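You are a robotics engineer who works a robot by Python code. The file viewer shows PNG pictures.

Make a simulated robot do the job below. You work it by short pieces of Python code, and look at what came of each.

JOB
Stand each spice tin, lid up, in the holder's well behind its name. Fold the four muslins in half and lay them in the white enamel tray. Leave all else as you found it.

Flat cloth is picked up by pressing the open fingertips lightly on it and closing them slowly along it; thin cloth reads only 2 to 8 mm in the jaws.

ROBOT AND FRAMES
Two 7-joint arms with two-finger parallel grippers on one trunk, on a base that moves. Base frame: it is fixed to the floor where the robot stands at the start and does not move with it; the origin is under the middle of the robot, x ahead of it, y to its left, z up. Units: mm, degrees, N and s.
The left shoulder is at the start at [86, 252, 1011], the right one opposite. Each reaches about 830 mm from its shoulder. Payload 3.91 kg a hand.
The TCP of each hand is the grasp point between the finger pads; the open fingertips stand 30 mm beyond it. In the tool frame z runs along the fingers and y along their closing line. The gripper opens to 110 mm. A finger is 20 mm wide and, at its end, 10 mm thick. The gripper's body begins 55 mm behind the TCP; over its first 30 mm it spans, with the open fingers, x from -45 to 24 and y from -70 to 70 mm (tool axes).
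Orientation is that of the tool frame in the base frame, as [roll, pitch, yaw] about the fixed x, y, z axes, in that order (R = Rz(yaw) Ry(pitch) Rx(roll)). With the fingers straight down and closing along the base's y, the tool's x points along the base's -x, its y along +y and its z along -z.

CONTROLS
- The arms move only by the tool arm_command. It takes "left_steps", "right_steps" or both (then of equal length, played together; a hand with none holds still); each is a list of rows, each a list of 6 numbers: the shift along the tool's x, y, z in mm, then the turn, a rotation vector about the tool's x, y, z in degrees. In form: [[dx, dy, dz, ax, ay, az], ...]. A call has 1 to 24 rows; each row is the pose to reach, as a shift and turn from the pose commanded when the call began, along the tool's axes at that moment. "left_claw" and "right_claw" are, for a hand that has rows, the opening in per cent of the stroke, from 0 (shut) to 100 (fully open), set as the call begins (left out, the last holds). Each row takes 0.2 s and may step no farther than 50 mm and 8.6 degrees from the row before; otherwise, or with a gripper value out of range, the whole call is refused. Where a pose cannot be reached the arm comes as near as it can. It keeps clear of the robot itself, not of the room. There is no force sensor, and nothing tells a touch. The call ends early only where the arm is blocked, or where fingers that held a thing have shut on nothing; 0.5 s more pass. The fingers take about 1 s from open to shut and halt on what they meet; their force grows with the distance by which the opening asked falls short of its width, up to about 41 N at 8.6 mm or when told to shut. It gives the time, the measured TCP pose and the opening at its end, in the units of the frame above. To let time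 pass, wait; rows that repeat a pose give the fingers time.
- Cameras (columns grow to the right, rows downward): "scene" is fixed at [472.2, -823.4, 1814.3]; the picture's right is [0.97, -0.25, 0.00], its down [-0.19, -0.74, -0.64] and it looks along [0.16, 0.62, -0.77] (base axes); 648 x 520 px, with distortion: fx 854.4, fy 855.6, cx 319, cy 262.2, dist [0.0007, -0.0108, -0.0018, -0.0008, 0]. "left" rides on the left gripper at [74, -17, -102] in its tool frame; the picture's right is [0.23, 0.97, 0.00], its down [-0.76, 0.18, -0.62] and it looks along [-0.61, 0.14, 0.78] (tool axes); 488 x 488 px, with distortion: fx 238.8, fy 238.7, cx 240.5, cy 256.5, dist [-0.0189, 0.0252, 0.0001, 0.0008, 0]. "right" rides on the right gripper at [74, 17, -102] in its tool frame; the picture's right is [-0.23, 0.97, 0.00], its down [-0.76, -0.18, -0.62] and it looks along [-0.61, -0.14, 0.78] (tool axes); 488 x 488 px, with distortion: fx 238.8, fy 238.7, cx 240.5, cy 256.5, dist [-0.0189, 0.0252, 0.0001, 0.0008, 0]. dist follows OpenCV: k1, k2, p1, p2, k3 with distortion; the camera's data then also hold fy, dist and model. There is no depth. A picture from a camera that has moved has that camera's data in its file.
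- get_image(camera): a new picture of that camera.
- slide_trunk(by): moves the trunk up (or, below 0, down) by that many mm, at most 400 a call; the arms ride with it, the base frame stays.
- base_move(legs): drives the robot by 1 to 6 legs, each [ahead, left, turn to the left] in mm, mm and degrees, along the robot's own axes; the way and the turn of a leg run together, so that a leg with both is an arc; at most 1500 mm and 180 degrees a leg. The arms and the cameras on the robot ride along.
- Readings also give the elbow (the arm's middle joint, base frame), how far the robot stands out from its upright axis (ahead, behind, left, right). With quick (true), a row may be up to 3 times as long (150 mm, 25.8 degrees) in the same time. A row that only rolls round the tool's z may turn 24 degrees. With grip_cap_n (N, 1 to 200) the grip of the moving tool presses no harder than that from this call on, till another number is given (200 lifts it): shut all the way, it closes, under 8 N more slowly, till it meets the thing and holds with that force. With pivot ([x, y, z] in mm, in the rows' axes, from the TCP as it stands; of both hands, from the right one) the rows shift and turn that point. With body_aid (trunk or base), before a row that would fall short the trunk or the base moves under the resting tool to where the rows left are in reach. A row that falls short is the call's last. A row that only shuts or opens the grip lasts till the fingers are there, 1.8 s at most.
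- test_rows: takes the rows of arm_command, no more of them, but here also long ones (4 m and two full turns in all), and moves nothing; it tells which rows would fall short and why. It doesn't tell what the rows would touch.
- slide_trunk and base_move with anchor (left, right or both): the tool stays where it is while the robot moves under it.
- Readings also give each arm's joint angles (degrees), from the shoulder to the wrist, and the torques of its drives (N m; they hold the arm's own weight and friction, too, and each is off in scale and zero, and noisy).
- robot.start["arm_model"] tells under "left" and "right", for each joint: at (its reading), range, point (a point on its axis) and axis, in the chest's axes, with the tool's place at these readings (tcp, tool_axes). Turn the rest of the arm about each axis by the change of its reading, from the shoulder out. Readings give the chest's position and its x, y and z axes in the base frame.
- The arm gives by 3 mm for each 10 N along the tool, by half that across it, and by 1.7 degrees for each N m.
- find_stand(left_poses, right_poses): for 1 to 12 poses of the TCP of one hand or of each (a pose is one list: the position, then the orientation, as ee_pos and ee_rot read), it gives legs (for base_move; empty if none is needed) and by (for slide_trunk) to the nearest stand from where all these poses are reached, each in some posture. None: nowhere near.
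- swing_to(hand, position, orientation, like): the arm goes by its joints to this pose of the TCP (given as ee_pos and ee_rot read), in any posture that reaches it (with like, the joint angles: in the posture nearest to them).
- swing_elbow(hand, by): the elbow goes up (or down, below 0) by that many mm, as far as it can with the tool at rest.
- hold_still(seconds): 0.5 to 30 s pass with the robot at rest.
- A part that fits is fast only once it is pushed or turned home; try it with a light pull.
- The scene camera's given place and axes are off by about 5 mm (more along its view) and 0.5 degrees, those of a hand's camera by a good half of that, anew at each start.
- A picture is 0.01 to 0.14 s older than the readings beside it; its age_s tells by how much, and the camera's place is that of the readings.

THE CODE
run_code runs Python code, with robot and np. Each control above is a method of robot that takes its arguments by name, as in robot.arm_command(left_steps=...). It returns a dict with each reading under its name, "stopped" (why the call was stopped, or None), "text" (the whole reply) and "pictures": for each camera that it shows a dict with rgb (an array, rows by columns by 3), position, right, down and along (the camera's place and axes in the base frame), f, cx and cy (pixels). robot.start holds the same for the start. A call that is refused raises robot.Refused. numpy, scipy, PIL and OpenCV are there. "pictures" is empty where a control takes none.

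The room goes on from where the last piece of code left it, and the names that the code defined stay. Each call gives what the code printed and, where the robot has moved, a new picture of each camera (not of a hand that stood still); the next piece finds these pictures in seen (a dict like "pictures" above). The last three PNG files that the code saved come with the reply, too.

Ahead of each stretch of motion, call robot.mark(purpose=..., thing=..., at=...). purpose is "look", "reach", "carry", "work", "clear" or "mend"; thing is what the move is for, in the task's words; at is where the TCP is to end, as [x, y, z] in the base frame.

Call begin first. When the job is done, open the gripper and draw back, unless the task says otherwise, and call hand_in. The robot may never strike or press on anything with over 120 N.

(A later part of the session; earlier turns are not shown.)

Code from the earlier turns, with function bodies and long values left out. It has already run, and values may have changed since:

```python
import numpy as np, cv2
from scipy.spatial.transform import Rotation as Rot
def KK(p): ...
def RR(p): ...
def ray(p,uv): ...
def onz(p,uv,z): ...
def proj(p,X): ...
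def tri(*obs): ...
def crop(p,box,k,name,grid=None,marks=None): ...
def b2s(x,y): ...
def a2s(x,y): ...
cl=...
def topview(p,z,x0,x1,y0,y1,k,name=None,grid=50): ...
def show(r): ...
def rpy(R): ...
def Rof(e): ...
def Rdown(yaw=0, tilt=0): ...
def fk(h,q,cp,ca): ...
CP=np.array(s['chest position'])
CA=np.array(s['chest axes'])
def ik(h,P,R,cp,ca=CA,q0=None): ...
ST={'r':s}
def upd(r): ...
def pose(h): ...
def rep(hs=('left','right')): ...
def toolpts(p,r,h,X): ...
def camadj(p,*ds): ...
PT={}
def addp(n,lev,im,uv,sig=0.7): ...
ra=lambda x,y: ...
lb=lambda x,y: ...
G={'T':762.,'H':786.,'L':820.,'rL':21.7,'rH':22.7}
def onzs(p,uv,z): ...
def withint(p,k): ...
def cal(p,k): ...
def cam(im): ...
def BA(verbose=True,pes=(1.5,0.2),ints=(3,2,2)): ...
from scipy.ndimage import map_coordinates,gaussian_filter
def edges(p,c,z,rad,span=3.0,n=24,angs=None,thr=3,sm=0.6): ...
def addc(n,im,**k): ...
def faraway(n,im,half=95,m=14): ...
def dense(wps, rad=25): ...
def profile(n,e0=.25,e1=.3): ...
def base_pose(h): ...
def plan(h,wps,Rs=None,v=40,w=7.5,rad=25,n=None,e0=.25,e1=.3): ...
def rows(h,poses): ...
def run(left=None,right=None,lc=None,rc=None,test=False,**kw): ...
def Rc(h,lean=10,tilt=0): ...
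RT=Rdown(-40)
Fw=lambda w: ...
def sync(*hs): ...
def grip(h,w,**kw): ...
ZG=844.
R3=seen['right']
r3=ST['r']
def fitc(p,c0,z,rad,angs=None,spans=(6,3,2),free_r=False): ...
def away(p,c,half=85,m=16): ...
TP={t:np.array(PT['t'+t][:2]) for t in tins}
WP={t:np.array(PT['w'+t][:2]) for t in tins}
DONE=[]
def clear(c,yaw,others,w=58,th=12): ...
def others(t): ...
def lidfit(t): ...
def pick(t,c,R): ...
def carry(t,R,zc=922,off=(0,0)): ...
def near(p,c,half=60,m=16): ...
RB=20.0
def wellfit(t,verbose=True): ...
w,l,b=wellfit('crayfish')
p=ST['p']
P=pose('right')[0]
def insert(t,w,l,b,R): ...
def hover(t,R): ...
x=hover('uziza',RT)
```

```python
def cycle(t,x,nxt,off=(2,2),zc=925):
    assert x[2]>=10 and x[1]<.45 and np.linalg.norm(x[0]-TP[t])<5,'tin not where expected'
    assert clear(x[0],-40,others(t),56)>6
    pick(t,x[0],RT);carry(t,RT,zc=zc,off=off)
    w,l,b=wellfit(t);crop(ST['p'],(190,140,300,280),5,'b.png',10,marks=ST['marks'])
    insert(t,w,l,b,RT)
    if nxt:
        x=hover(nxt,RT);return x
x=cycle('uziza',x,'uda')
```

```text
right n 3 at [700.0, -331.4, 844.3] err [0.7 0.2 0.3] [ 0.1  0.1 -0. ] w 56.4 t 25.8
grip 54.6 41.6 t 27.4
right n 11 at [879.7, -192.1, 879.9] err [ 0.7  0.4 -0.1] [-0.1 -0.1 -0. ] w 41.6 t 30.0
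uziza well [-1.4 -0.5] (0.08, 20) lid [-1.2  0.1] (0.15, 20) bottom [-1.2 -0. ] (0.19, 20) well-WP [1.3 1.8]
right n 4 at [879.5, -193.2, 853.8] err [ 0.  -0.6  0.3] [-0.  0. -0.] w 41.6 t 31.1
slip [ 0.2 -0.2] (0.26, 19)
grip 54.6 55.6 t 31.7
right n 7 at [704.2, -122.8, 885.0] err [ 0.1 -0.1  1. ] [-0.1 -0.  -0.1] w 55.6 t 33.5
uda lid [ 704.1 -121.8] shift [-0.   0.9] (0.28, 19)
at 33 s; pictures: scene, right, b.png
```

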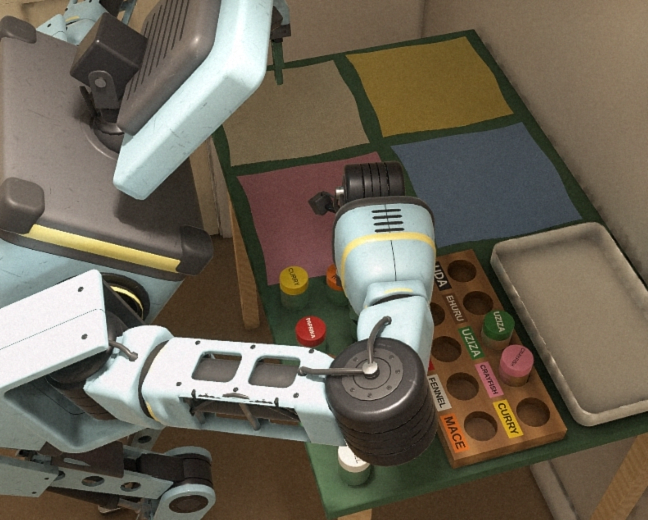

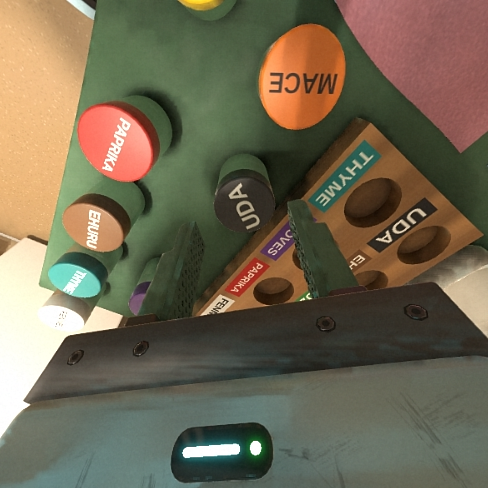

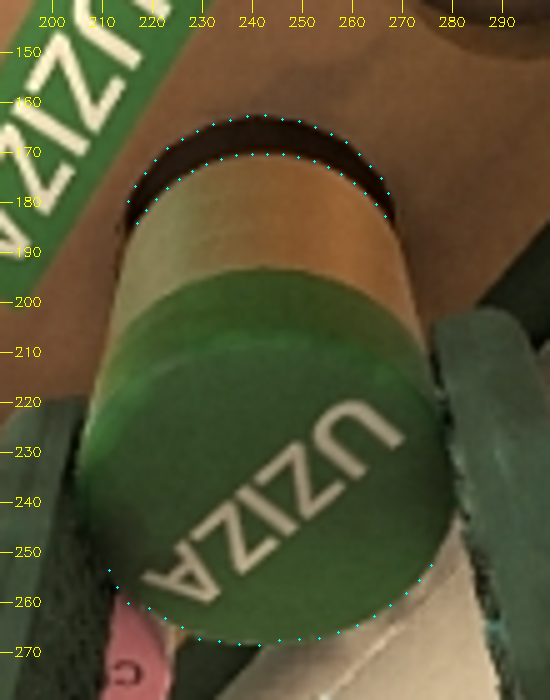

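```python
x=cycle('uda',x,'curry',off=(1,2),zc=912)
```

```text
right n 3 at [704.3, -121.9, 843.2] err [ 0.2 -0.1 -0.8] [-0.1  0.1 -0. ] w 55.6 t 34.4
grip 54.6 41.5 t 36.1
right n 9 at [872.9, -65.0, 880.0] err [-0.4 -0.1  0. ] [ 0.2 -0.2 -0. ] w 41.5 t 38.4
uda well [0.4 0.2] (0.05, 20) lid [-0.3 -0.1] (0.17, 20) bottom [-0.2 -0.3] (0.17, 20) well-WP [1. 2.]
right n 4 at [873.7, -64.9, 852.4] err [ 0.1 -0.3 -0.1] [-0.2 -0.1 -0. ] w 41.5 t 39.6
slip [-0.2 -0.6] (0.27, 18)
grip 54.6 56.5 t 40.2
right n 9 at [616.7, -40.8, 884.9] err [ 0.  -0.   0.9] [-0.2  0.3 -0.1] w 56.5 t 42.5
curry lid [615.5 -41.3] shift [-1.2 -0.6] (0.23, 20)
at 42 s; pictures: scene, right, b.png
```

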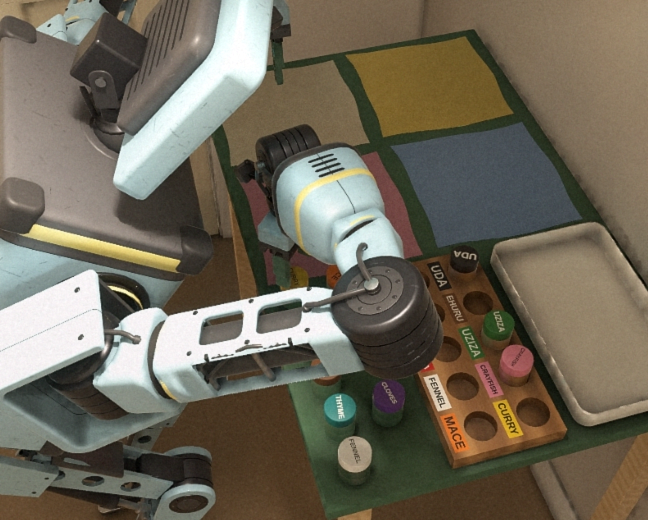

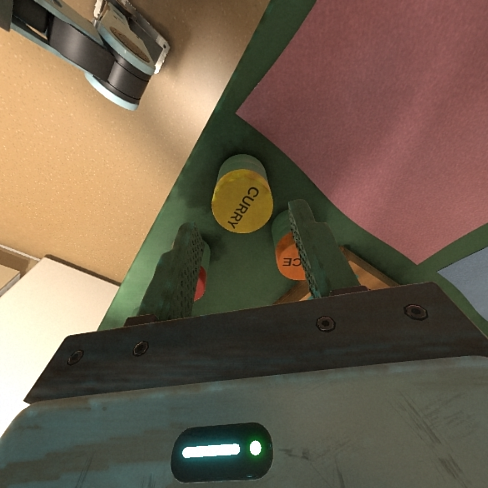

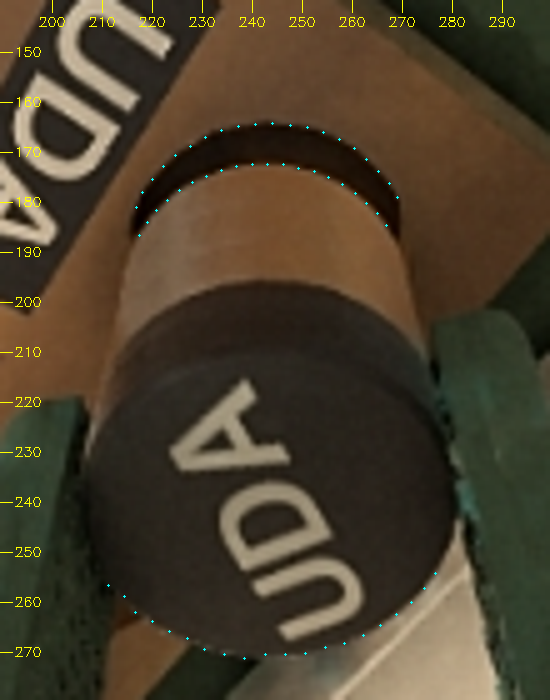

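```python
x=cycle('curry',x,'ehuru',off=(2.3,1.8))
```

```text
right n 3 at [615.4, -41.5, 843.5] err [-0.1 -0.2 -0.5] [ 0.3 -0.1 -0. ] w 56.5 t 43.5
grip 54.6 41.4 t 45.1
right n 16 at [885.1, -319.7, 879.7] err [ 1.3  0.5 -0.3] [ 0.4 -0.3 -0. ] w 41.4 t 48.8
curry well [-0.8 -0.1] (0.07, 20) lid [-0.5 -0.1] (0.06, 20) bottom [0.1 0.1] (0.14, 20) well-WP [2.8 2.1]
right n 4 at [884.1, -319.2, 852.6] err [-0.4  0.6 -0.3] [-0.1 -0.2  0. ] w 41.4 t 49.9
slip [-0.1 -0.2] (0.08, 20)
grip 54.6 56.4 t 50.5
right n 10 at [624.0, -203.8, 884.0] err [-1.3 -0.5  0. ] [-0.2  0.2 -0. ] w 56.4 t 52.9
ehuru lid [ 624.4 -203.9] shift [-0.9 -0.6] (0.1, 18)
at 53 s; pictures: scene, right, b.png
```

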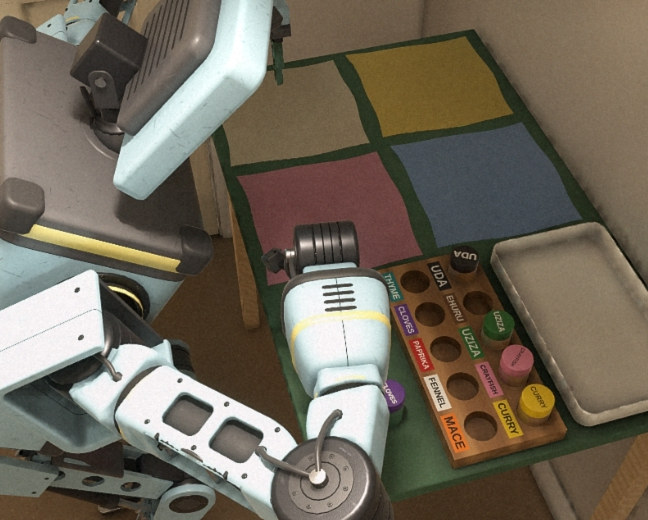

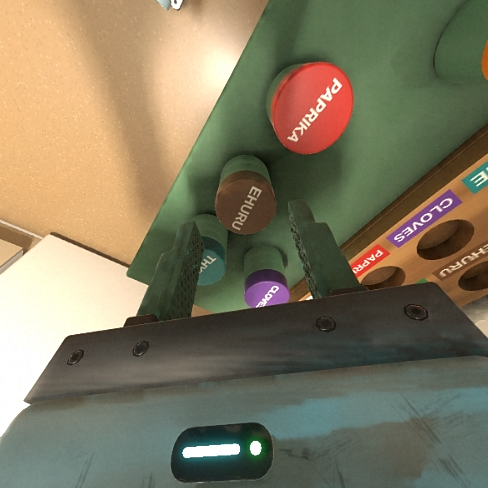

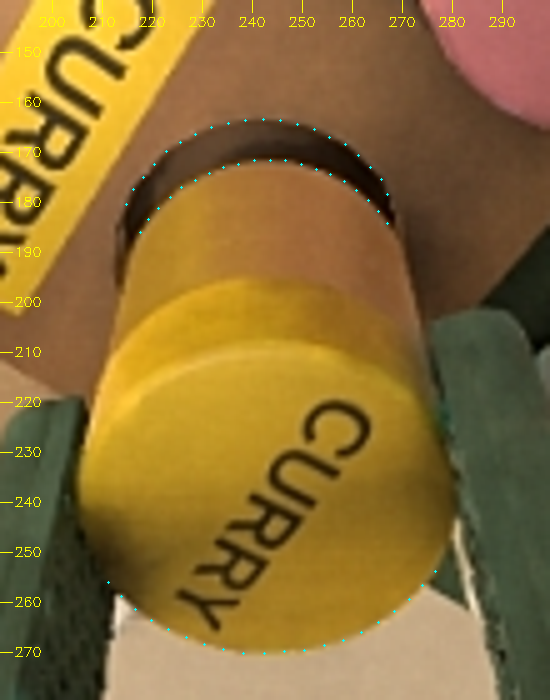

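```python
x=cycle('ehuru',x,'mace',off=(1.3,2),zc=920)
```

```text
right n 3 at [625.4, -204.0, 844.3] err [ 1.  -0.1  0.3] [-0.1  0.3  0. ] w 56.4 t 54.0
grip 54.6 41.6 t 55.6
right n 12 at [876.2, -128.2, 880.2] err [0.3 0.3 0.2] [ 0.2 -0.3  0.1] w 41.6 t 58.4
ehuru well [-0.  -0.4] (0.07, 20) lid [-1.  -0.2] (0.17, 19) bottom [-0.6 -0. ] (0.16, 20) well-WP [1.6 1.9]
right n 4 at [877.5, -128.2, 853.3] err [0.5 0.3 0.2] [-0.2  0.3  0. ] w 41.6 t 59.5
slip [-0.5 -0.2] (0.13, 19)
grip 54.6 55.6 t 60.1
right n 8 at [684.9, -50.1, 884.6] err [-0.6  0.1  0.6] [-0.3  0.4 -0.1] w 55.6 t 62.1
mace lid [685.3 -49.4] shift [-0.2  0.7] (0.2, 20)
at 62 s; pictures: scene, right, b.png
```

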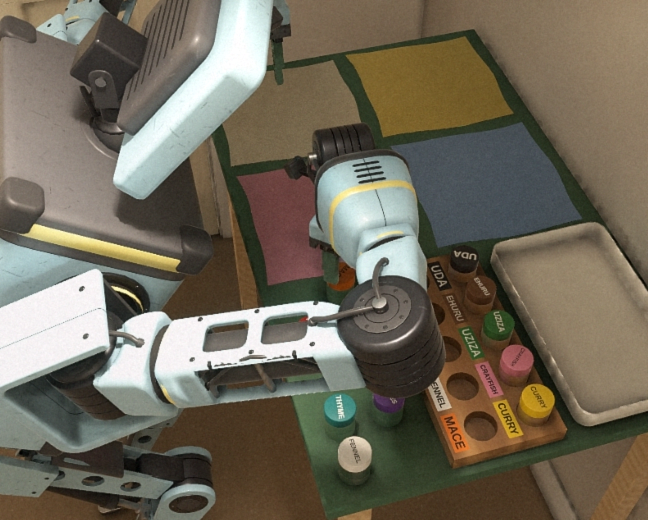

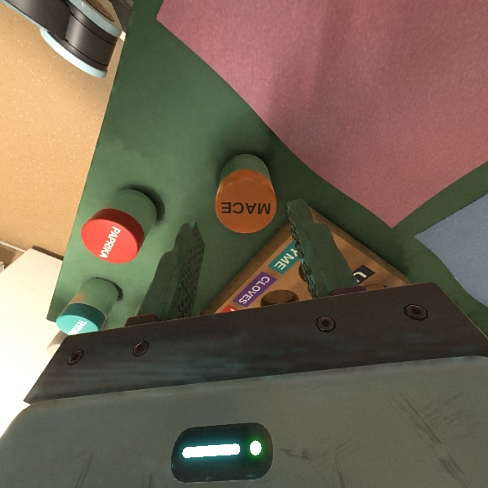

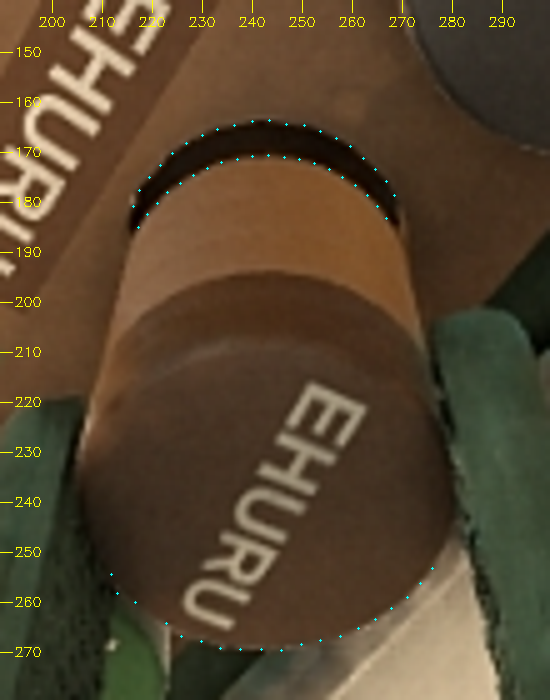

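```python
x=cycle('mace',x,'fennel',off=(2.3,1.8),zc=920)
x=cycle('fennel',x,'cloves',off=(1.6,1.6),zc=925)
```

```text
right n 3 at [685.8, -49.4, 844.1] err [0.5 0.  0.1] [-0.1 -0.2  0. ] w 55.6 t 63.1
grip 54.6 41.5 t 64.8
right n 13 at [809.5, -322.8, 879.1] err [ 1.2  0.  -0.9] [ 0.2 -0.3  0. ] w 41.5 t 67.8
mace well [-1.7  0.1] (0.05, 20) lid [-1.   0.1] (0.08, 20) bottom [-0.8 -0.2] (0.17, 20) well-WP [1.9 1.9]
right n 4 at [809.1, -322.6, 853.3] err [0.4 0.1 0. ] [ 0.3  0.2 -0. ] w 41.5 t 68.8
slip [-0.2  0. ] (0.1, 20)
grip 54.6 55.4 t 69.4
right n 7 at [629.8, -335.1, 885.0] err [ 0.1 -0.2  1. ] [0.1 0.2 0.1] w 55.4 t 71.2
fennel lid [ 630.5 -334.2] shift [0.8 0.7] (0.16, 20)
right n 3 at [630.3, -334.5, 843.0] err [-0.2 -0.3 -1. ] [-0.3 -0.1  0.1] w 55.4 t 72.1
grip 54.6 41.5 t 73.8
right n 10 at [805.5, -258.8, 879.3] err [ 0.3  0.5 -0.7] [ 0.1 -0.1  0.1] w 41.5 t 76.2
fennel well [-0.2 -0.5] (0.03, 20) lid [ 0.1 -1.4] (0.11, 20) bottom [ 0.2 -0.2] (0.15, 20) well-WP [1.7 1.6]
right n 4 at [804.8, -258.7, 852.9] err [-0.3 -0.2  0.4] [ 0.1 -0.1 -0. ] w 41.5 t 77.2
slip [-0.3  0.3] (0.12, 20)
grip 54.6 56.5 t 77.8
right n 5 at [695.5, -263.9, 884.5] err [-0.7  0.2  0.5] [ 0.1 -0.1 -0. ] w 56.5 t 79.3
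cloves lid [ 696.9 -263.3] shift [0.8 0.8] (0.24, 20)
at 79 s; pictures: scene, right, b.png
```

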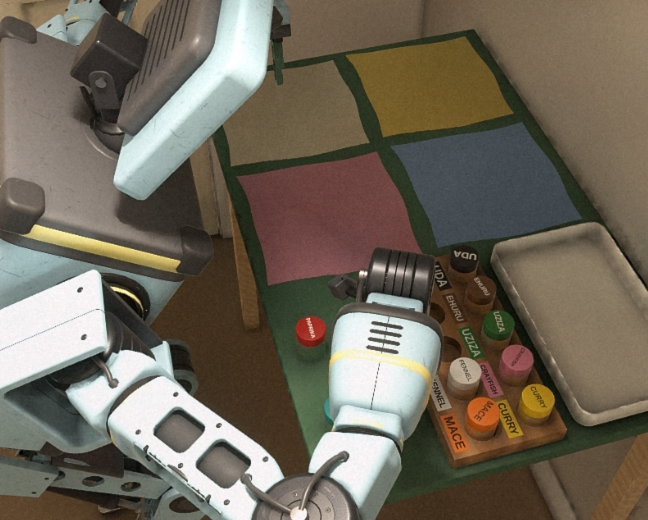

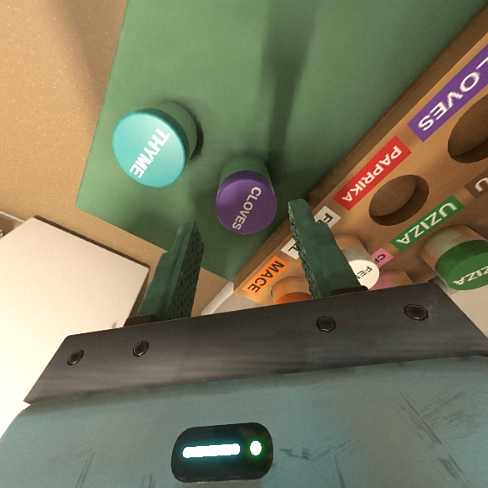

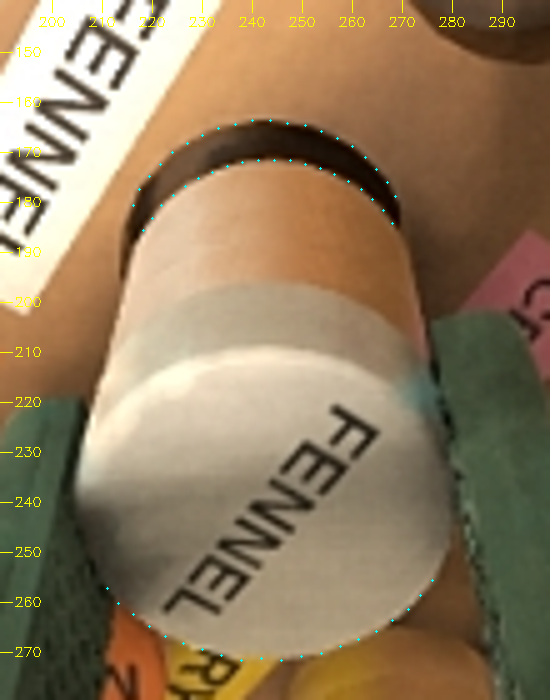

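```python
x=cycle('cloves',x,'paprika',off=(1.2,1.5),zc=912)
x=cycle('paprika',x,'thyme',off=(1.2,1.5),zc=922)
```

```text
right n 3 at [697.6, -264.0, 843.9] err [ 0.7 -0.7 -0.1] [-0.4  0.2 -0. ] w 56.5 t 80.3
grip 54.6 41.6 t 81.9
right n 8 at [801.3, -132.6, 879.0] err [ 1.  -0.8 -1. ] [-0.4 -0.  -0. ] w 41.6 t 84.0
cloves well [-1.8  0.6] (0.09, 20) lid [-1.3 -0.1] (0.39, 19) bottom [-1.1  0.4] (0.24, 20) well-WP [0.4 1.2]
right n 4 at [800.2, -132.2, 853.4] err [-0.5 -0.   0.4] [ 0.1 -0.1 -0. ] w 41.6 t 85.1
slip [0.4 0.5] (0.37, 20)
grip 54.6 55.6 t 85.7
right n 7 at [618.7, -136.5, 884.2] err [-0.7 -0.2  0.2] [ 0.1  0.2 -0. ] w 55.6 t 87.5
paprika lid [ 618.6 -137.1] shift [-0.9 -0.7] (0.08, 19)
right n 3 at [618.9, -136.3, 844.1] err [0.3 0.8 0.1] [ 0.  -0.1  0. ] w 55.6 t 88.5
grip 54.6 41.5 t 90.2
right n 10 at [803.0, -195.2, 880.7] err [0.5 0.3 0.7] [ 0.2 -0.1 -0. ] w 41.5 t 92.7
paprika well [-0.6 -0.7] (0.03, 20) lid [-0.2 -0.5] (0.26, 18) bottom [-0.2 -0.7] (0.16, 20) well-WP [1.1 1.1]
right n 4 at [802.9, -195.2, 853.5] err [ 0.3  0.1 -0.1] [-0.2  0.1 -0. ] w 41.5 t 94.0
slip [ 0.2 -0.3] (0.27, 20)
grip 54.6 55.4 t 94.5
right n 7 at [627.1, -268.7, 884.7] err [-0.4  0.5  0.7] [-0.2  0.1 -0. ] w 55.4 t 96.4
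thyme lid [ 627.  -269.4] shift [-0.5 -0.2] (0.15, 17)
at 96 s; pictures: scene, right, b.png
```

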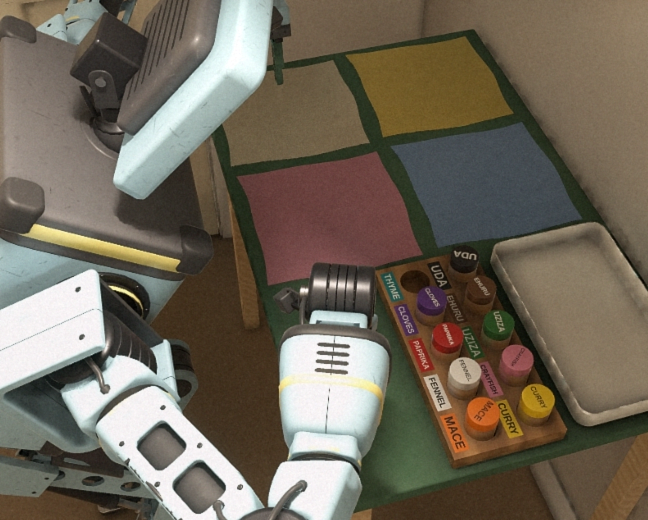

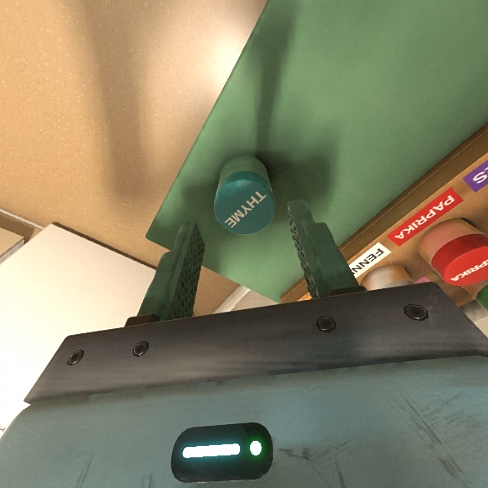

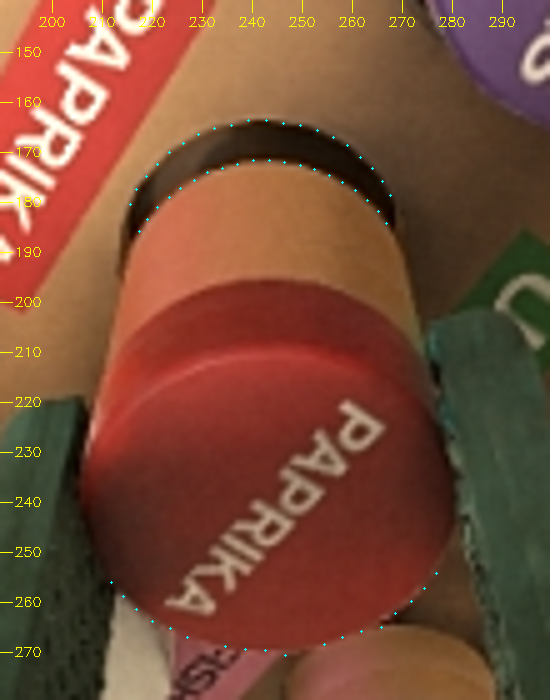

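```python
x=cycle('thyme',x,None,off=(0.6,1.5),zc=926)
cs=cam('S0')
_=topview(cs,781,540,1180,-400,580,1.6,'a.png')
# tray: rim points from the scene picture and the right hand picture R3
c3=cal(R3,'right')
for z in(800,805,810,815,820):
    a=[onz(cs,a2s(*q),z) for q in[(1050,290),(1200,545)]];b=[onz(c3,q,z) for q in[(330,190),(440,85)]]
    print(z,a,b)
```

```text
right n 3 at [627.3, -269.7, 843.7] err [ 0.3 -0.3 -0.3] [0.2 0.1 0.1] w 55.4 t 97.4
grip 54.6 41.6 t 99.1
right n 12 at [797.6, -68.0, 879.4] err [ 0.2 -0.2 -0.6] [ 0.1 -0.1 -0. ] w 41.6 t 102.0
thyme well [-0.9 -0.3] (0.05, 20) lid [-0.5 -1. ] (0.28, 20) bottom [-0.5 -0.4] (0.15, 20) well-WP [-0.1  1. ]
right n 4 at [797.0, -67.7, 853.2] err [-0.2 -0.1  0.3] [ 0.1 -0.1 -0. ] w 41.6 t 103.3
slip [0.5 0.1] (0.16, 19)
grip 54.6 55.6 t 104.0
800 [array([ 934.3, -120.3,  800. ]), array([ 942.5, -240.5,  800. ])] [array([ 936. , -216.4,  800. ]), array([ 936.9, -131.7,  800. ])]
805 [array([ 932. , -123.8,  805. ]), array([ 940.2, -243.4,  805. ])] [array([ 933.1, -215.9,  805. ]), array([ 934. , -133.5,  805. ])]
810 [array([ 929.7, -127.3,  810. ]), array([ 937.9, -246.2,  810. ])] [array([ 930.2, -215.3,  810. ]), array([ 931.1, -135.3,  810. ])]
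815 [array([ 927.5, -130.7,  815. ]), array([ 935.6, -249.1,  815. ])] [array([ 927.4, -214.8,  815. ]), array([ 928.2, -137.1,  815. ])]
820 [array([ 925.2, -134.2,  820. ]), array([ 933.2, -252. ,  820. ])] [array([ 924.5, -214.3,  820. ]), array([ 925.3, -138.8,  820. ])]
at 104 s; pictures: scene, right, b.png, a.png
```

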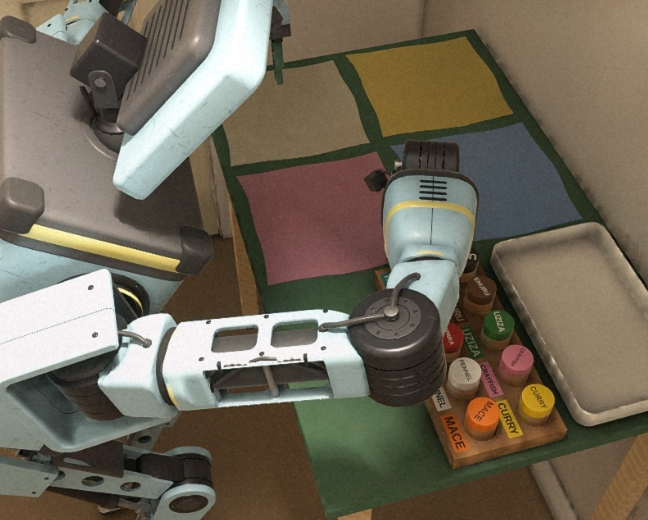

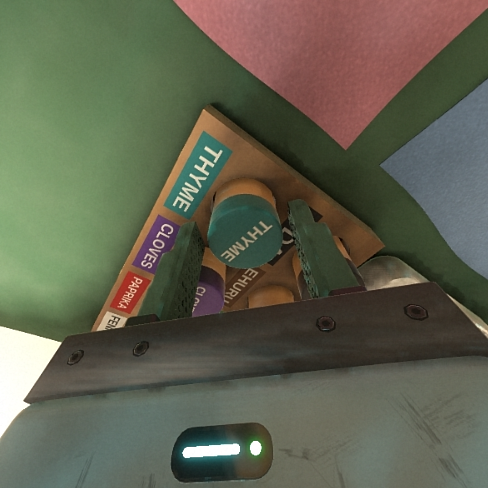

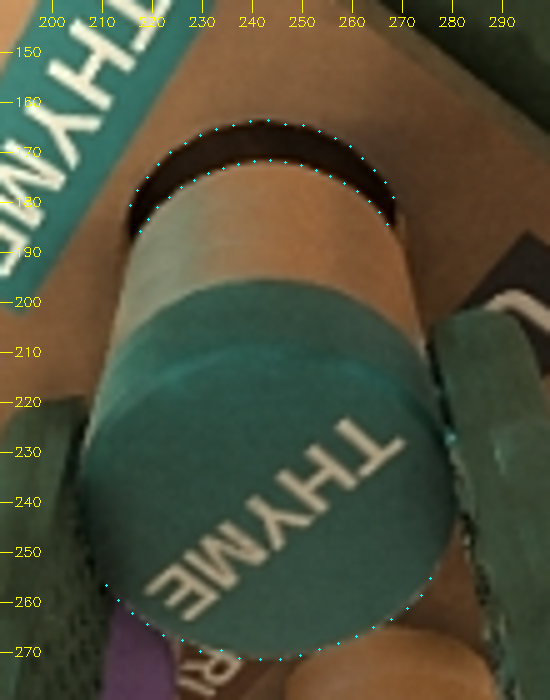

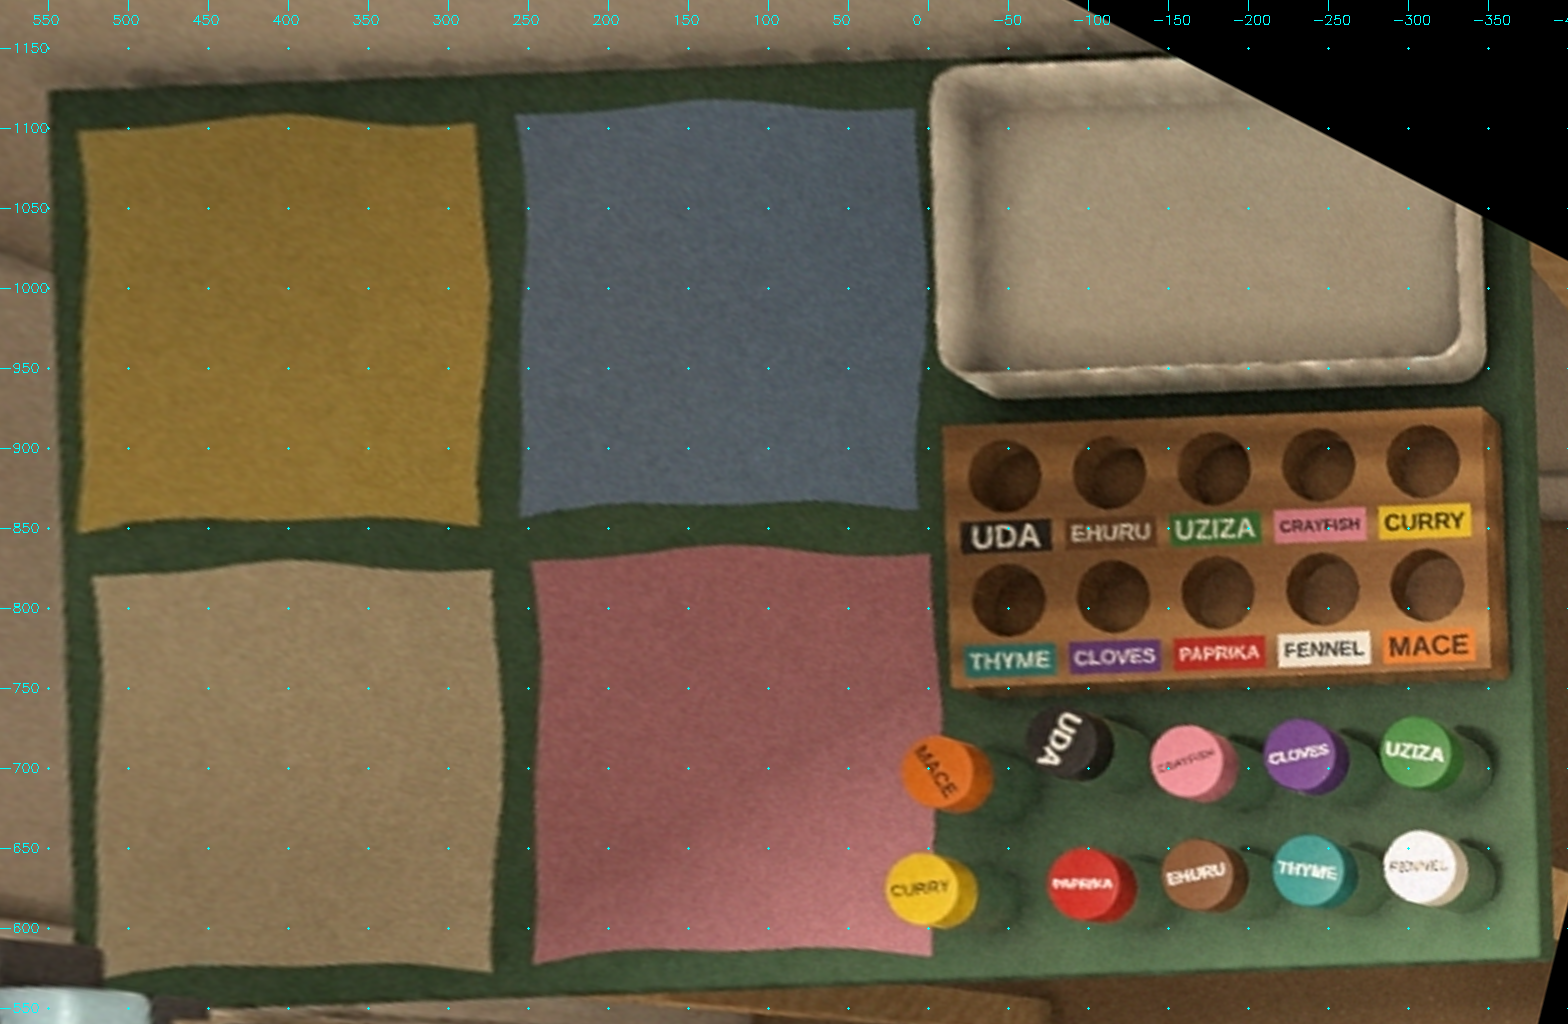

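```python
print('door foot',onz(cs,(100,257),0),onz(cs,(215,237),0))
print('body',[(q,y,(lambda o,d:o+d*(y-o[1])/d[1])(*ray(cs,q))) for q,y in[((165,310),-100),((205,480),-150),((265,60),-100),((135,195),-100)]])
print('skirting',onz(cs,(545,495),0),onz(c3,(190,283),0))
# gripper rail corners in the tool frame
def intool(p,r,h,uv,z):
    P=np.array(r[h+'_ee_pos']);R=Rof(r[h+'_ee_rot']);o,d=ray(p,uv);o=R.T@(o-P);d=R.T@d;return o+d*(z-o[2])/d[2]
print([intool(c3,r3,'right',q,-55) for q in[(435,282),(68,333)]])
CL={k:np.array([PT[f'{k}{i}'][:2] for i in range(4)]) for k in cl}
def handR(h,ang,lean,tilt): return Rot.from_euler('z',ang,degrees=True).as_matrix()@Rc(h,lean,tilt)
def pair(c,ang,half,ztip,lean,tilt):
    u=np.array([-np.sin(np.radians(ang)),np.cos(np.radians(ang))]);out={}
    for h,sg in(('left',1),('right',-1)):
        R=handR(h,ang,lean,tilt);out[h]=(np.r_[np.array(c)+sg*half*u,ztip]-30*R[:,2],R)
    return out
def chk(b,items,hd=0):
    Rz=Rot.from_euler('z',hd,degrees=True).as_matrix()
    for name,pp in items:
        o=[]
        for h in('left','right'):
            q,e=ik(h,*pp[h],Rz@CP+[b[0],b[1],0],CA@Rz.T,q0=[140,40,-98,90,-75,90,-30]);o.append(f'{h[0]} {np.round(q).astype(int).tolist()} {e}')
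        print(name,*o)
items=[(k,pair(CL[k].mean(0)-[0,4],1,105,780,8,0)) for k in CL]+[('tray hi',pair((1100,-187),2,105,950,8,28)),('tray lo',pair((988,-190),2,105,800,8,14))]
for b in((370,-20),(400,0),(400,60),(380,200)):
    print(b);chk(b,items)
```

```text
door foot [230.4 830.6   0. ] [554.4 826.1   0. ]
body [((165, 310), -100, array([ 428.3, -100. ,  893.4])), ((205, 480), -150, array([ 428.7, -150. ,  483.4])), ((265, 60), -100, array([ 587.8, -100. , 1271.3])), ((135, 195), -100, array([ 426.3, -100. , 1113.5]))]
skirting [1150.9 -127.3    0. ] [ 1186.3 -1161.6     0. ]
[array([ 17.3,  57.2, -55. ]), array([ 19.3, -58.7, -55. ])]
(370, -20)
pink l [148, 68, -119, 141, -84, 72, -20] 15.6 r [130, 12, -96, 123, -92, 76, 20] 0.0
blue l [130, 41, -100, 80, -79, 79, -52] 0.0 r [128, 0, -98, 56, -79, 78, -37] 0.0
beige l [135, 107, -100, 118, -85, 89, -78] 0.0 r [120, -20, -90, 84, -98, 72, 13] 62.3
yellow l [128, 55, -99, 52, -76, 86, -93] 0.0 r [121, -20, -90, 47, -92, 61, -24] 108.5
tray hi l [142, -9, -99, 39, -87, 72, -40] 0.0 r [141, 38, -95, 68, -86, 71, -63] 0.0
tray lo l [132, 2, -100, 71, -91, 71, -19] 0.0 r [132, 50, -100, 92, -88, 69, -51] 0.0
(400, 0)
pink l [154, 61, -126, 141, -79, 68, -18] 38.1 r [129, 14, -96, 130, -94, 77, 26] 0.0
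blue l [130, 44, -100, 89, -80, 78, -45] 0.0 r [129, 7, -98, 70, -80, 77, -29] 0.0
beige l [135, 112, -99, 125, -85, 90, -76] 0.0 r [120, -20, -90, 89, -99, 74, 18] 52.0
yellow l [130, 62, -101, 67, -77, 84, -85] 0.0 r [122, -20, -90, 49, -92, 66, -22] 84.4
tray hi l [144, -7, -99, 49, -89, 72, -32] 0.0 r [142, 45, -94, 77, -87, 72, -61] 0.0
tray lo l [132, 1, -100, 76, -93, 71, -12] 0.0 r [133, 56, -100, 99, -89, 70, -50] 0.0
(400, 60)
pink l [149, 46, -119, 141, -81, 64, -2] 32.9 r [129, 26, -96, 138, -94, 77, 22] 0.0
blue l [130, 36, -100, 89, -81, 77, -38] 0.0 r [129, 17, -98, 78, -81, 77, -31] 0.0
beige l [135, 110, -100, 135, -86, 88, -64] 0.0 r [121, -20, -90, 92, -96, 82, 21] 9.4
yellow l [131, 62, -101, 77, -78, 83, -75] 0.0 r [123, -20, -90, 45, -89, 73, -26] 45.0
tray hi l [140, -20, -90, 31, -96, 75, -37] 5.2 r [142, 49, -94, 73, -85, 73, -69] 0.0
tray lo l [132, -10, -101, 63, -90, 71, -15] 0.0 r [133, 62, -100, 96, -87, 70, -59] 0.0
(380, 200)
pink l [129, 22, -96, 133, -94, 77, 22] 0.0 r [167, 43, -140, 141, -78, 49, -12] 18.3
blue l [129, 15, -98, 73, -80, 77, -32] 0.0 r [129, 34, -99, 82, -80, 78, -45] 0.0
beige l [155, 83, -125, 141, -83, 78, -34] 21.3 r [130, 1, -96, 116, -92, 75, 24] 0.0
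yellow l [130, 50, -100, 84, -79, 80, -56] 0.0 r [128, -8, -98, 51, -78, 78, -33] 0.0
tray hi l [137, -20, -90, 42, -103, 59, -25] 97.1 r [140, 47, -92, 43, -78, 76, -98] 0.0
tray lo l [123, -20, -90, 51, -104, 65, -16] 68.6 r [131, 65, -99, 74, -80, 73, -86] 0.0
at 104 s; pictures: none, as the robot has not moved
```

```python
for b in((348,-42),): chk(b,[items[i] for i in(0,1,4,5)])
for k in CL:
    c=CL[k];a=(c[0]+c[1])/2;b_=(c[2]+c[3])/2;print(k,a,b_,np.degrees(np.arctan2(-(a-b_)[0],(a-b_)[1])),np.linalg.norm(a-b_))
def mid(k,C=None):
    c=CL[k] if C is None else C;a=(c[0]+c[1])/2;b_=(c[2]+c[3])/2
    return (a+b_)/2-[0,3],float(np.degrees(np.arctan2(-(a-b_)[0],(a-b_)[1])))
c,ang=mid('pink');B=np.array([78.,-46,0])
pp=pair(c,ang,106,850,8,0)
sync('left','right');P=pose('right')[0];R_=pose('right')[1]
tr=pp['right'][0]-B;tl=pp['left'][0]-B
pr=plan('right',[[P[0],P[1],902],[tr[0],tr[1],902],tr],[R_,pp['right'][1],pp['right'][1]],v=44,w=8,rad=[16,20])
pl=plan('left',[tl],pp['left'][1],n=len(pr))
print(tl,tr,len(pr),run(pl,pr,test=True))
```

```text
pink l [134, 74, -103, 140, -88, 78, -24] 0.0 r [130, 9, -97, 116, -90, 75, 16] 0.0
blue l [129, 40, -99, 72, -78, 80, -58] 0.0 r [127, -9, -98, 39, -77, 80, -44] 0.0
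tray hi l [141, -10, -99, 31, -85, 71, -48] 0.0 r [141, 32, -95, 60, -85, 71, -65] 0.0
tray lo l [131, 4, -100, 68, -90, 70, -24] 0.0 r [132, 45, -100, 87, -88, 69, -51] 0.0
pink [704.1 248.7] [708.7  -1.4] 1.0480779887354594 250.11868029301098
blue [983.6 256.4] [987.3   8.1] 0.8560663377109701 248.29505842048016
beige [694.4 523.5] [698.8 273.6] 1.0157600622714382 249.91631496271185
yellow [973.7 531.8] [977.7 282.5] 0.9228784439672438 249.2732520276143
[626.4 276.8 879.7] [630.4  56.5 879.7] 11 every row is in reach
at 104 s; pictures: scene
```

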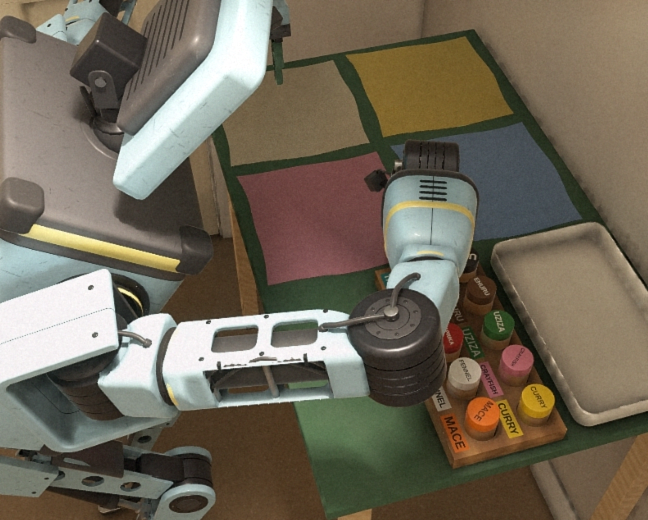

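```python
robot.mark(purpose='reach',thing='pink muslin',at=pp['right'][0].tolist())
run(pl,pr,lc=44)
r=upd(robot.base_move(legs=[[78,-46,0]]));sync('left','right');rep()
```

```text
left n 11 at [626.1, 277.1, 879.1] err [-0.3  0.3 -0.6] [-0.3  0.4  0.2] w 43.6 t 106.7
right n 11 at [631.0, 56.6, 880.4] err [0.6 0.1 0.7] [-0.   0.2 -0.1] w 55.6 t 106.7
left [703.9, 230.7, 879.4] [179.6, -8.3, -88.7] w 43.6 q [139.8, 74.8, -93.2, 138.6, -75.4, 87.0, -24.7]
right [708.7, 10.3, 880.2] [-179.8, -8.0, 90.9] w 55.6 q [146.1, 8.6, -98.1, 114.0, -74.1, 69.6, 11.6]
t 108.1 base [342.6, -42.7, 0.1] chest [415.5, -45.5, 1022.2]
at 108 s; pictures: scene, right, left
```

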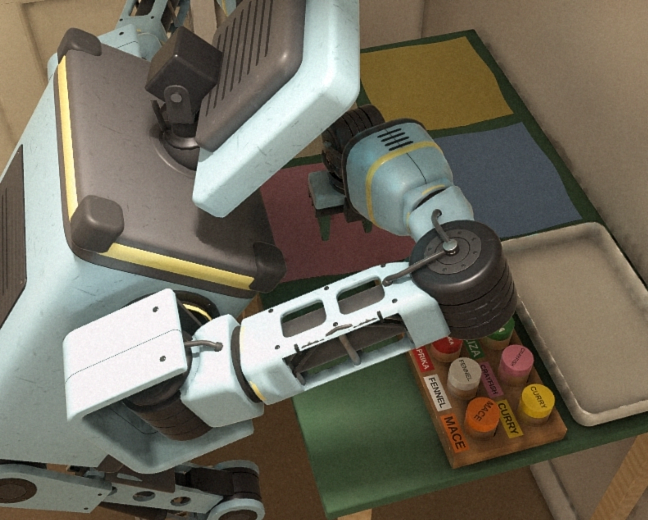

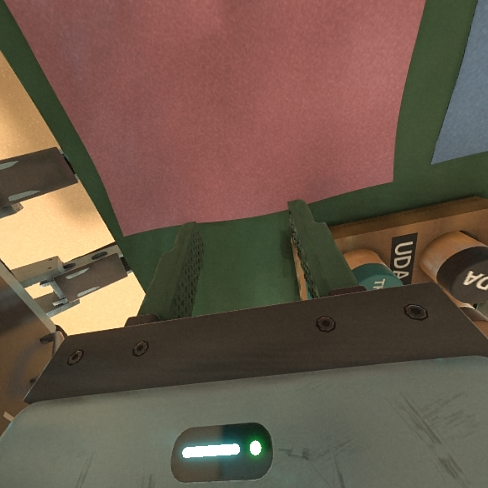

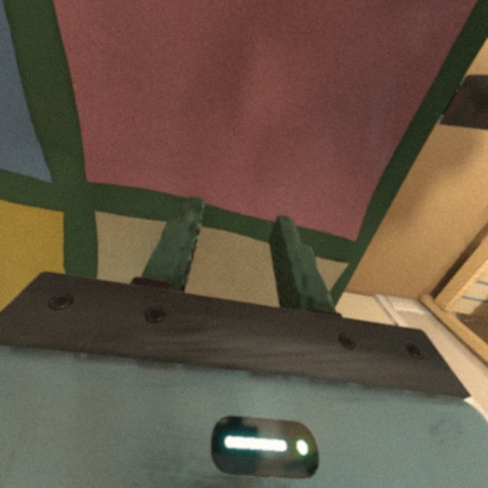

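```python
def edge_near(p,X,t,span=6,sm=.8):
    img=gaussian_filter(p['rgb'].astype(float),(sm,sm,0));out=[]
    for x in X:
        q=proj(p,[x,x+np.r_[t,0]*.5]);tt=q[1]-q[0];tt/=np.linalg.norm(tt);nn=np.array([tt[1],-tt[0]]);ss=np.arange(-span,span+.01,.1)
        pts=q[0]+ss[:,None]*nn
        if pts.min()<1 or pts[:,0].max()>img.shape[1]-2 or pts[:,1].max()>img.shape[0]-2: continue
        pr=np.stack([map_coordinates(img[...,k],[pts[:,1],pts[:,0]],order=1) for k in range(3)],1)
        g=np.linalg.norm(pr[10:]-pr[:-10],axis=1);j=np.argmax(g)
        if j in(0,len(g)-1) or g[j]<4: continue
        w=np.clip(g-.6*g[j],0,None);w[np.abs(np.arange(len(g))-j)>15]=0;out.append(q[0]+nn*(w@ss[5:-5]/w.sum()))
    return np.array(out)
def corner(p,C,i,z=781.,c0=None):
    c=np.array(C[i] if c0 is None else c0,float);ts=[(C[j%4]-C[i])/np.linalg.norm(C[j%4]-C[i]) for j in(i-1,i+1)]
    for sp in(6,3):
        ls=[]
        for k,t in enumerate(ts):
            E=edge_near(p,[np.r_[c+t*d,z] for d in np.arange(5,24,1.5)],t,sp)
            if len(E)<5: return None
            Q=onzs(p,E,z)[0][:,:2];vx,vy,x0,y0=cv2.fitLine(Q.astype('f4'),cv2.DIST_HUBER,0.3,.01,.01).ravel();v=np.array([vx,vy],float);ts[k]=v*np.sign(v@t);ls.append((np.array([x0,y0],float),ts[k]))
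        a=np.linalg.solve(np.c_[ls[0][1],-ls[1][1]],ls[1][0]-ls[0][0]);c=ls[0][0]+a[0]*ls[0][1]
    return c
def pics():
    return {h:cal(robot.get_image(camera=h)['pictures'][h],h) for h in('left','right')}
cs=cam('S0')
CS={k:np.array([corner(cs,CL[k],i) if (k,i)!=('beige',0) else CL[k][i] for i in range(4)]) for k in CL}
for k in CS: print(k,CS[k].ravel(),np.linalg.norm(CS[k]-np.roll(CS[k],-1,0),axis=1))
def look(k,pc=None):
    pc=pc or pics();out={}
    for h,(i,j) in(('left',(0,1)),('right',(3,2))):
        p=pc[h];a,b=corner(p,CS[k],i),corner(p,CS[k],j)
        L=np.linalg.norm(a-b);L0_=np.linalg.norm(CS[k][i]-CS[k][j]);zt=p['position'][2]-(p['position'][2]-781)*L0_/L
        print(h,a-CS[k][i],b-CS[k][j],'len',round(L,1),round(L0_,1),'z cloth',round(zt,1),'mid',(a+b)/2);out[h]=((a+b)/2,zt)
        crop(p,(0,60,488,330),3,h+'.png',20,marks=proj(p,[[*a,781],[*b,781]]))
    return out
o=look('pink')
```

```text
pink [577.4 246.7 829.7 248.3 834.3  -1.3 582.3  -2. ] [252.2 249.6 251.9 248.7]
blue [ 856.3  255.9 1108.4  258.  1112.9   -0.8  860.5    6.6] [252.1 258.8 252.5 249.3]
beige [568.5 523.8 819.9 522.5 824.2 273.3 572.5 273. ] [251.4 249.2 251.7 250.8]
yellow [ 847.6  541.5 1098.2  531.9 1103.4  283.5  850.8  279.8] [250.8 248.5 252.6 261.8]
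left [-3.5  3.9] [-0.9  3.4] len 254.8 252.2 z cloth 783.1 mid [701.4 251.1]
right [-3.1 -3.5] [-2.  -1.4] len 253.1 251.9 z cloth 781.9 mid [705.7  -4.1]
at 108 s; pictures: left.png, right.png
```

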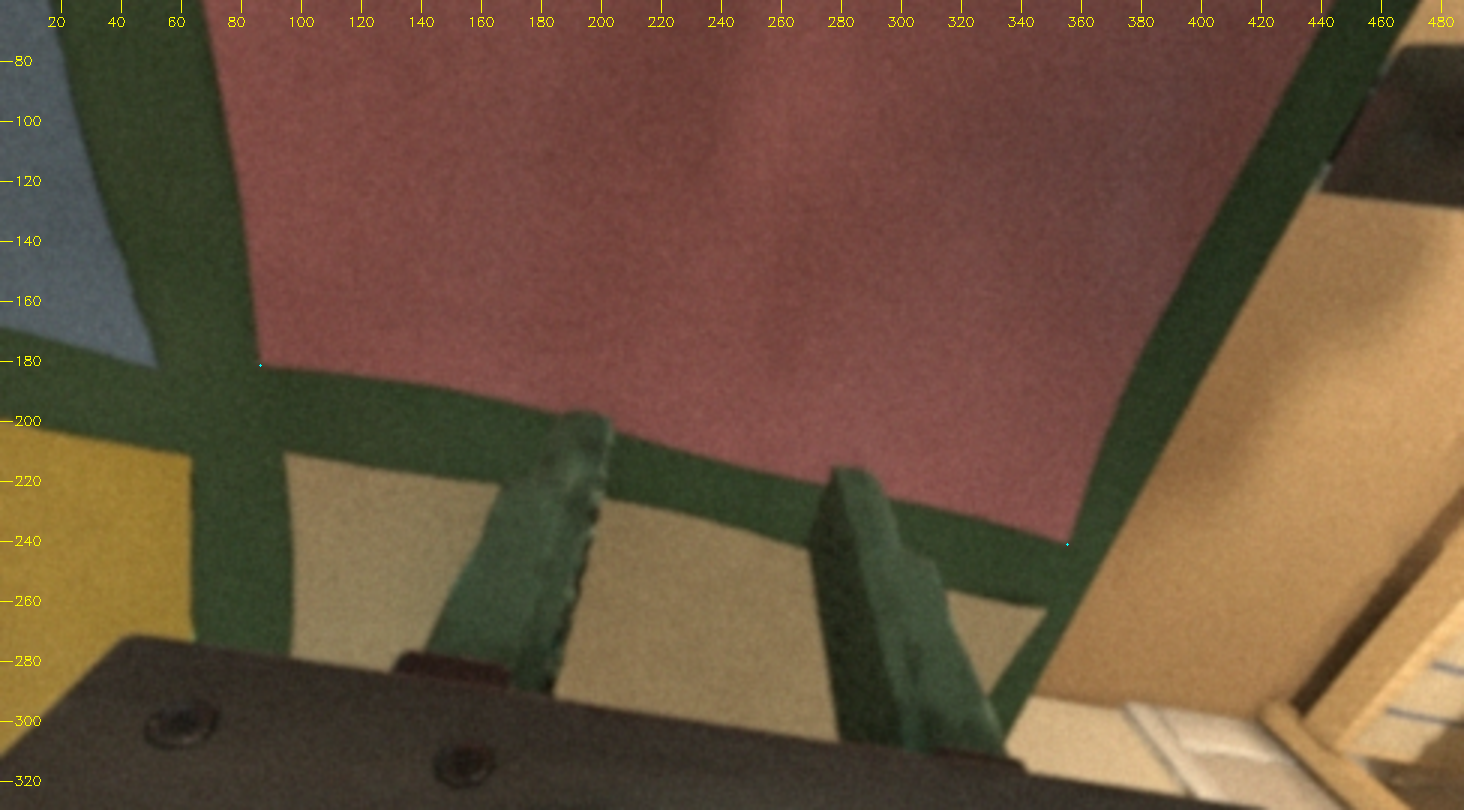

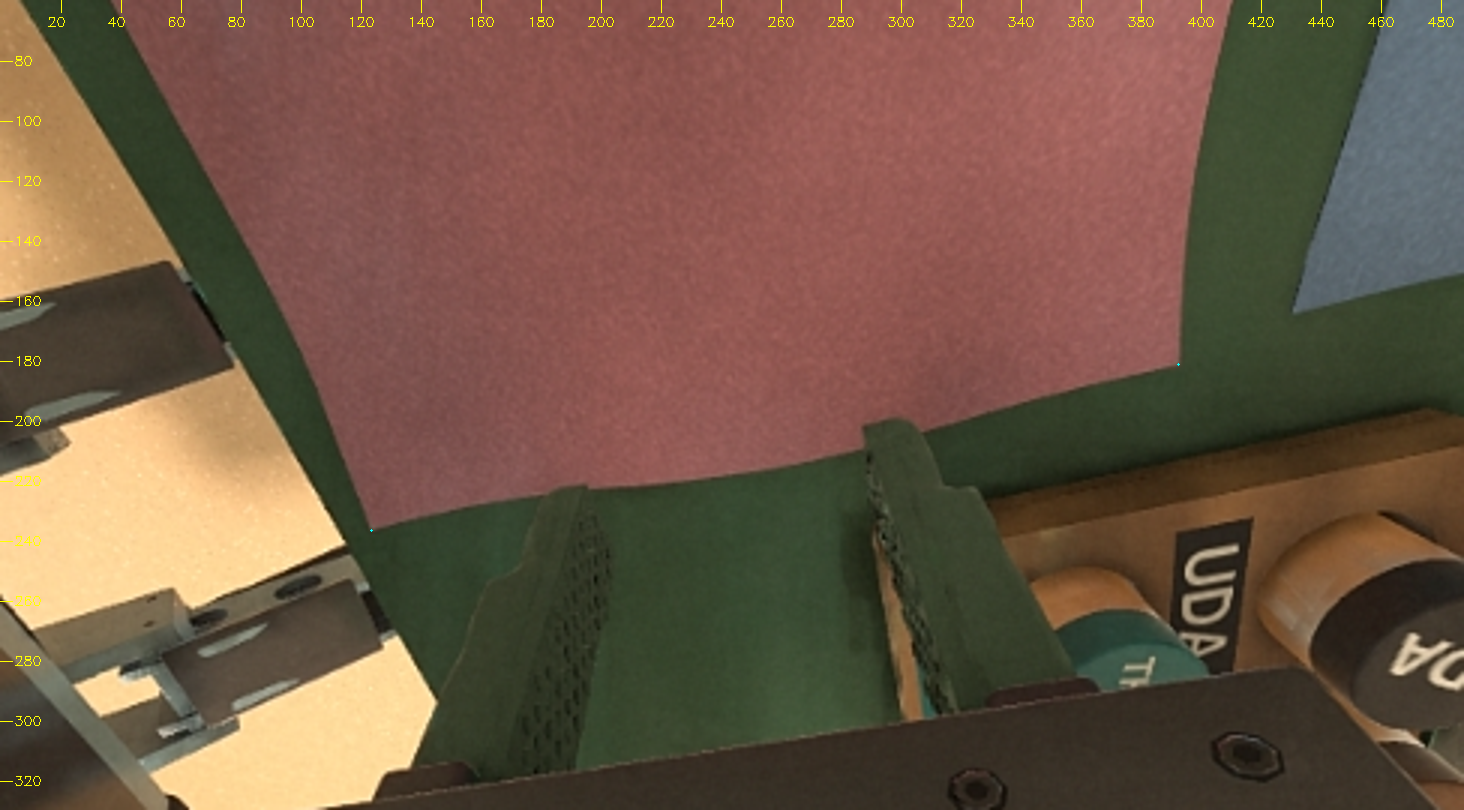

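```python
pc=pics();r=ST['r']
print('left tips',[intool(pc['left'],r,'left',q,28) for q in[(203.8,199.5),(277,215)]])
print('right tips',[intool(pc['right'],r,'right',q,28) for q in[(287.3,201.7),(195,221.5)]])
def tipose(h,xy,z,ang,lean=8,tilt=0):
    R=handR(h,ang,lean,tilt);return np.r_[xy,z]-30*R[:,2],R
def Fz(h,r,r0):
    # vertical force estimate from the change of drive torques
    cp=np.array(r['chest position']);ca=np.array(r['chest axes']);q=np.array(r[h+'_joint angles']);p=fk(h,q,cp,ca)[0]
    J=np.array([(fk(h,q+np.eye(7)[i]*.1,cp,ca)[0]-p)/np.radians(.1)/1000 for i in range(7)])
    d=np.array(r[h+'_joint torques'])-np.array(r0[h+'_joint torques'])
    return np.linalg.lstsq(J,-d,rcond=None)[0]
r0=ST['r'];ang=1.0
XY={'left':o['left'][0]+[0.4,-22],'right':o['right'][0]+[-0.2,15]}
pl=plan('left',[tipose('left',XY['left'],782,ang)[0]],handR('left',ang,8,0),n=6,e0=.2,e1=.6)
pr=plan('right',[tipose('right',XY['right'],781.5,ang)[0]],handR('right',ang,8,0),n=6,e0=.2,e1=.6)
r=run(pl,pr,lc=46,rc=46)
print(Fz('left',r,r0),Fz('right',r,r0));rep()
```

```text
left tips [array([  6.5, -22.8,  28. ]), array([ 6.4, 22.7, 28. ])]
right tips [array([ 7.9, 28.3, 28. ]), array([  7.7, -29.5,  28. ])]
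left n 6 at [701.7, 233.5, 811.3] err [ 0.   0.2 -0.4] [ 0.  -0.2  0.2] w 46.6 t 109.8
right n 6 at [705.9, 6.7, 811.5] err [ 0.3 -0.1  0.3] [-0.   0.3  0. ] w 46.4 t 109.8
[ 4.6 -3.3 -1.2] [ 1.3  0.5 -0.2]
left [701.7, 233.5, 811.3] [-179.8, -8.0, -88.8] w 46.6 q [130.1, 76.2, -97.9, 140.4, -88.5, 79.8, -25.1]
right [705.9, 6.7, 811.5] [-179.7, -8.0, 91.0] w 46.4 q [140.1, 7.4, -104.8, 116.0, -83.8, 64.4, 15.3]
t 109.8 base [343.0, -42.9, 0.1] chest [415.6, -45.5, 1022.3]
at 110 s; pictures: scene, right, left
```

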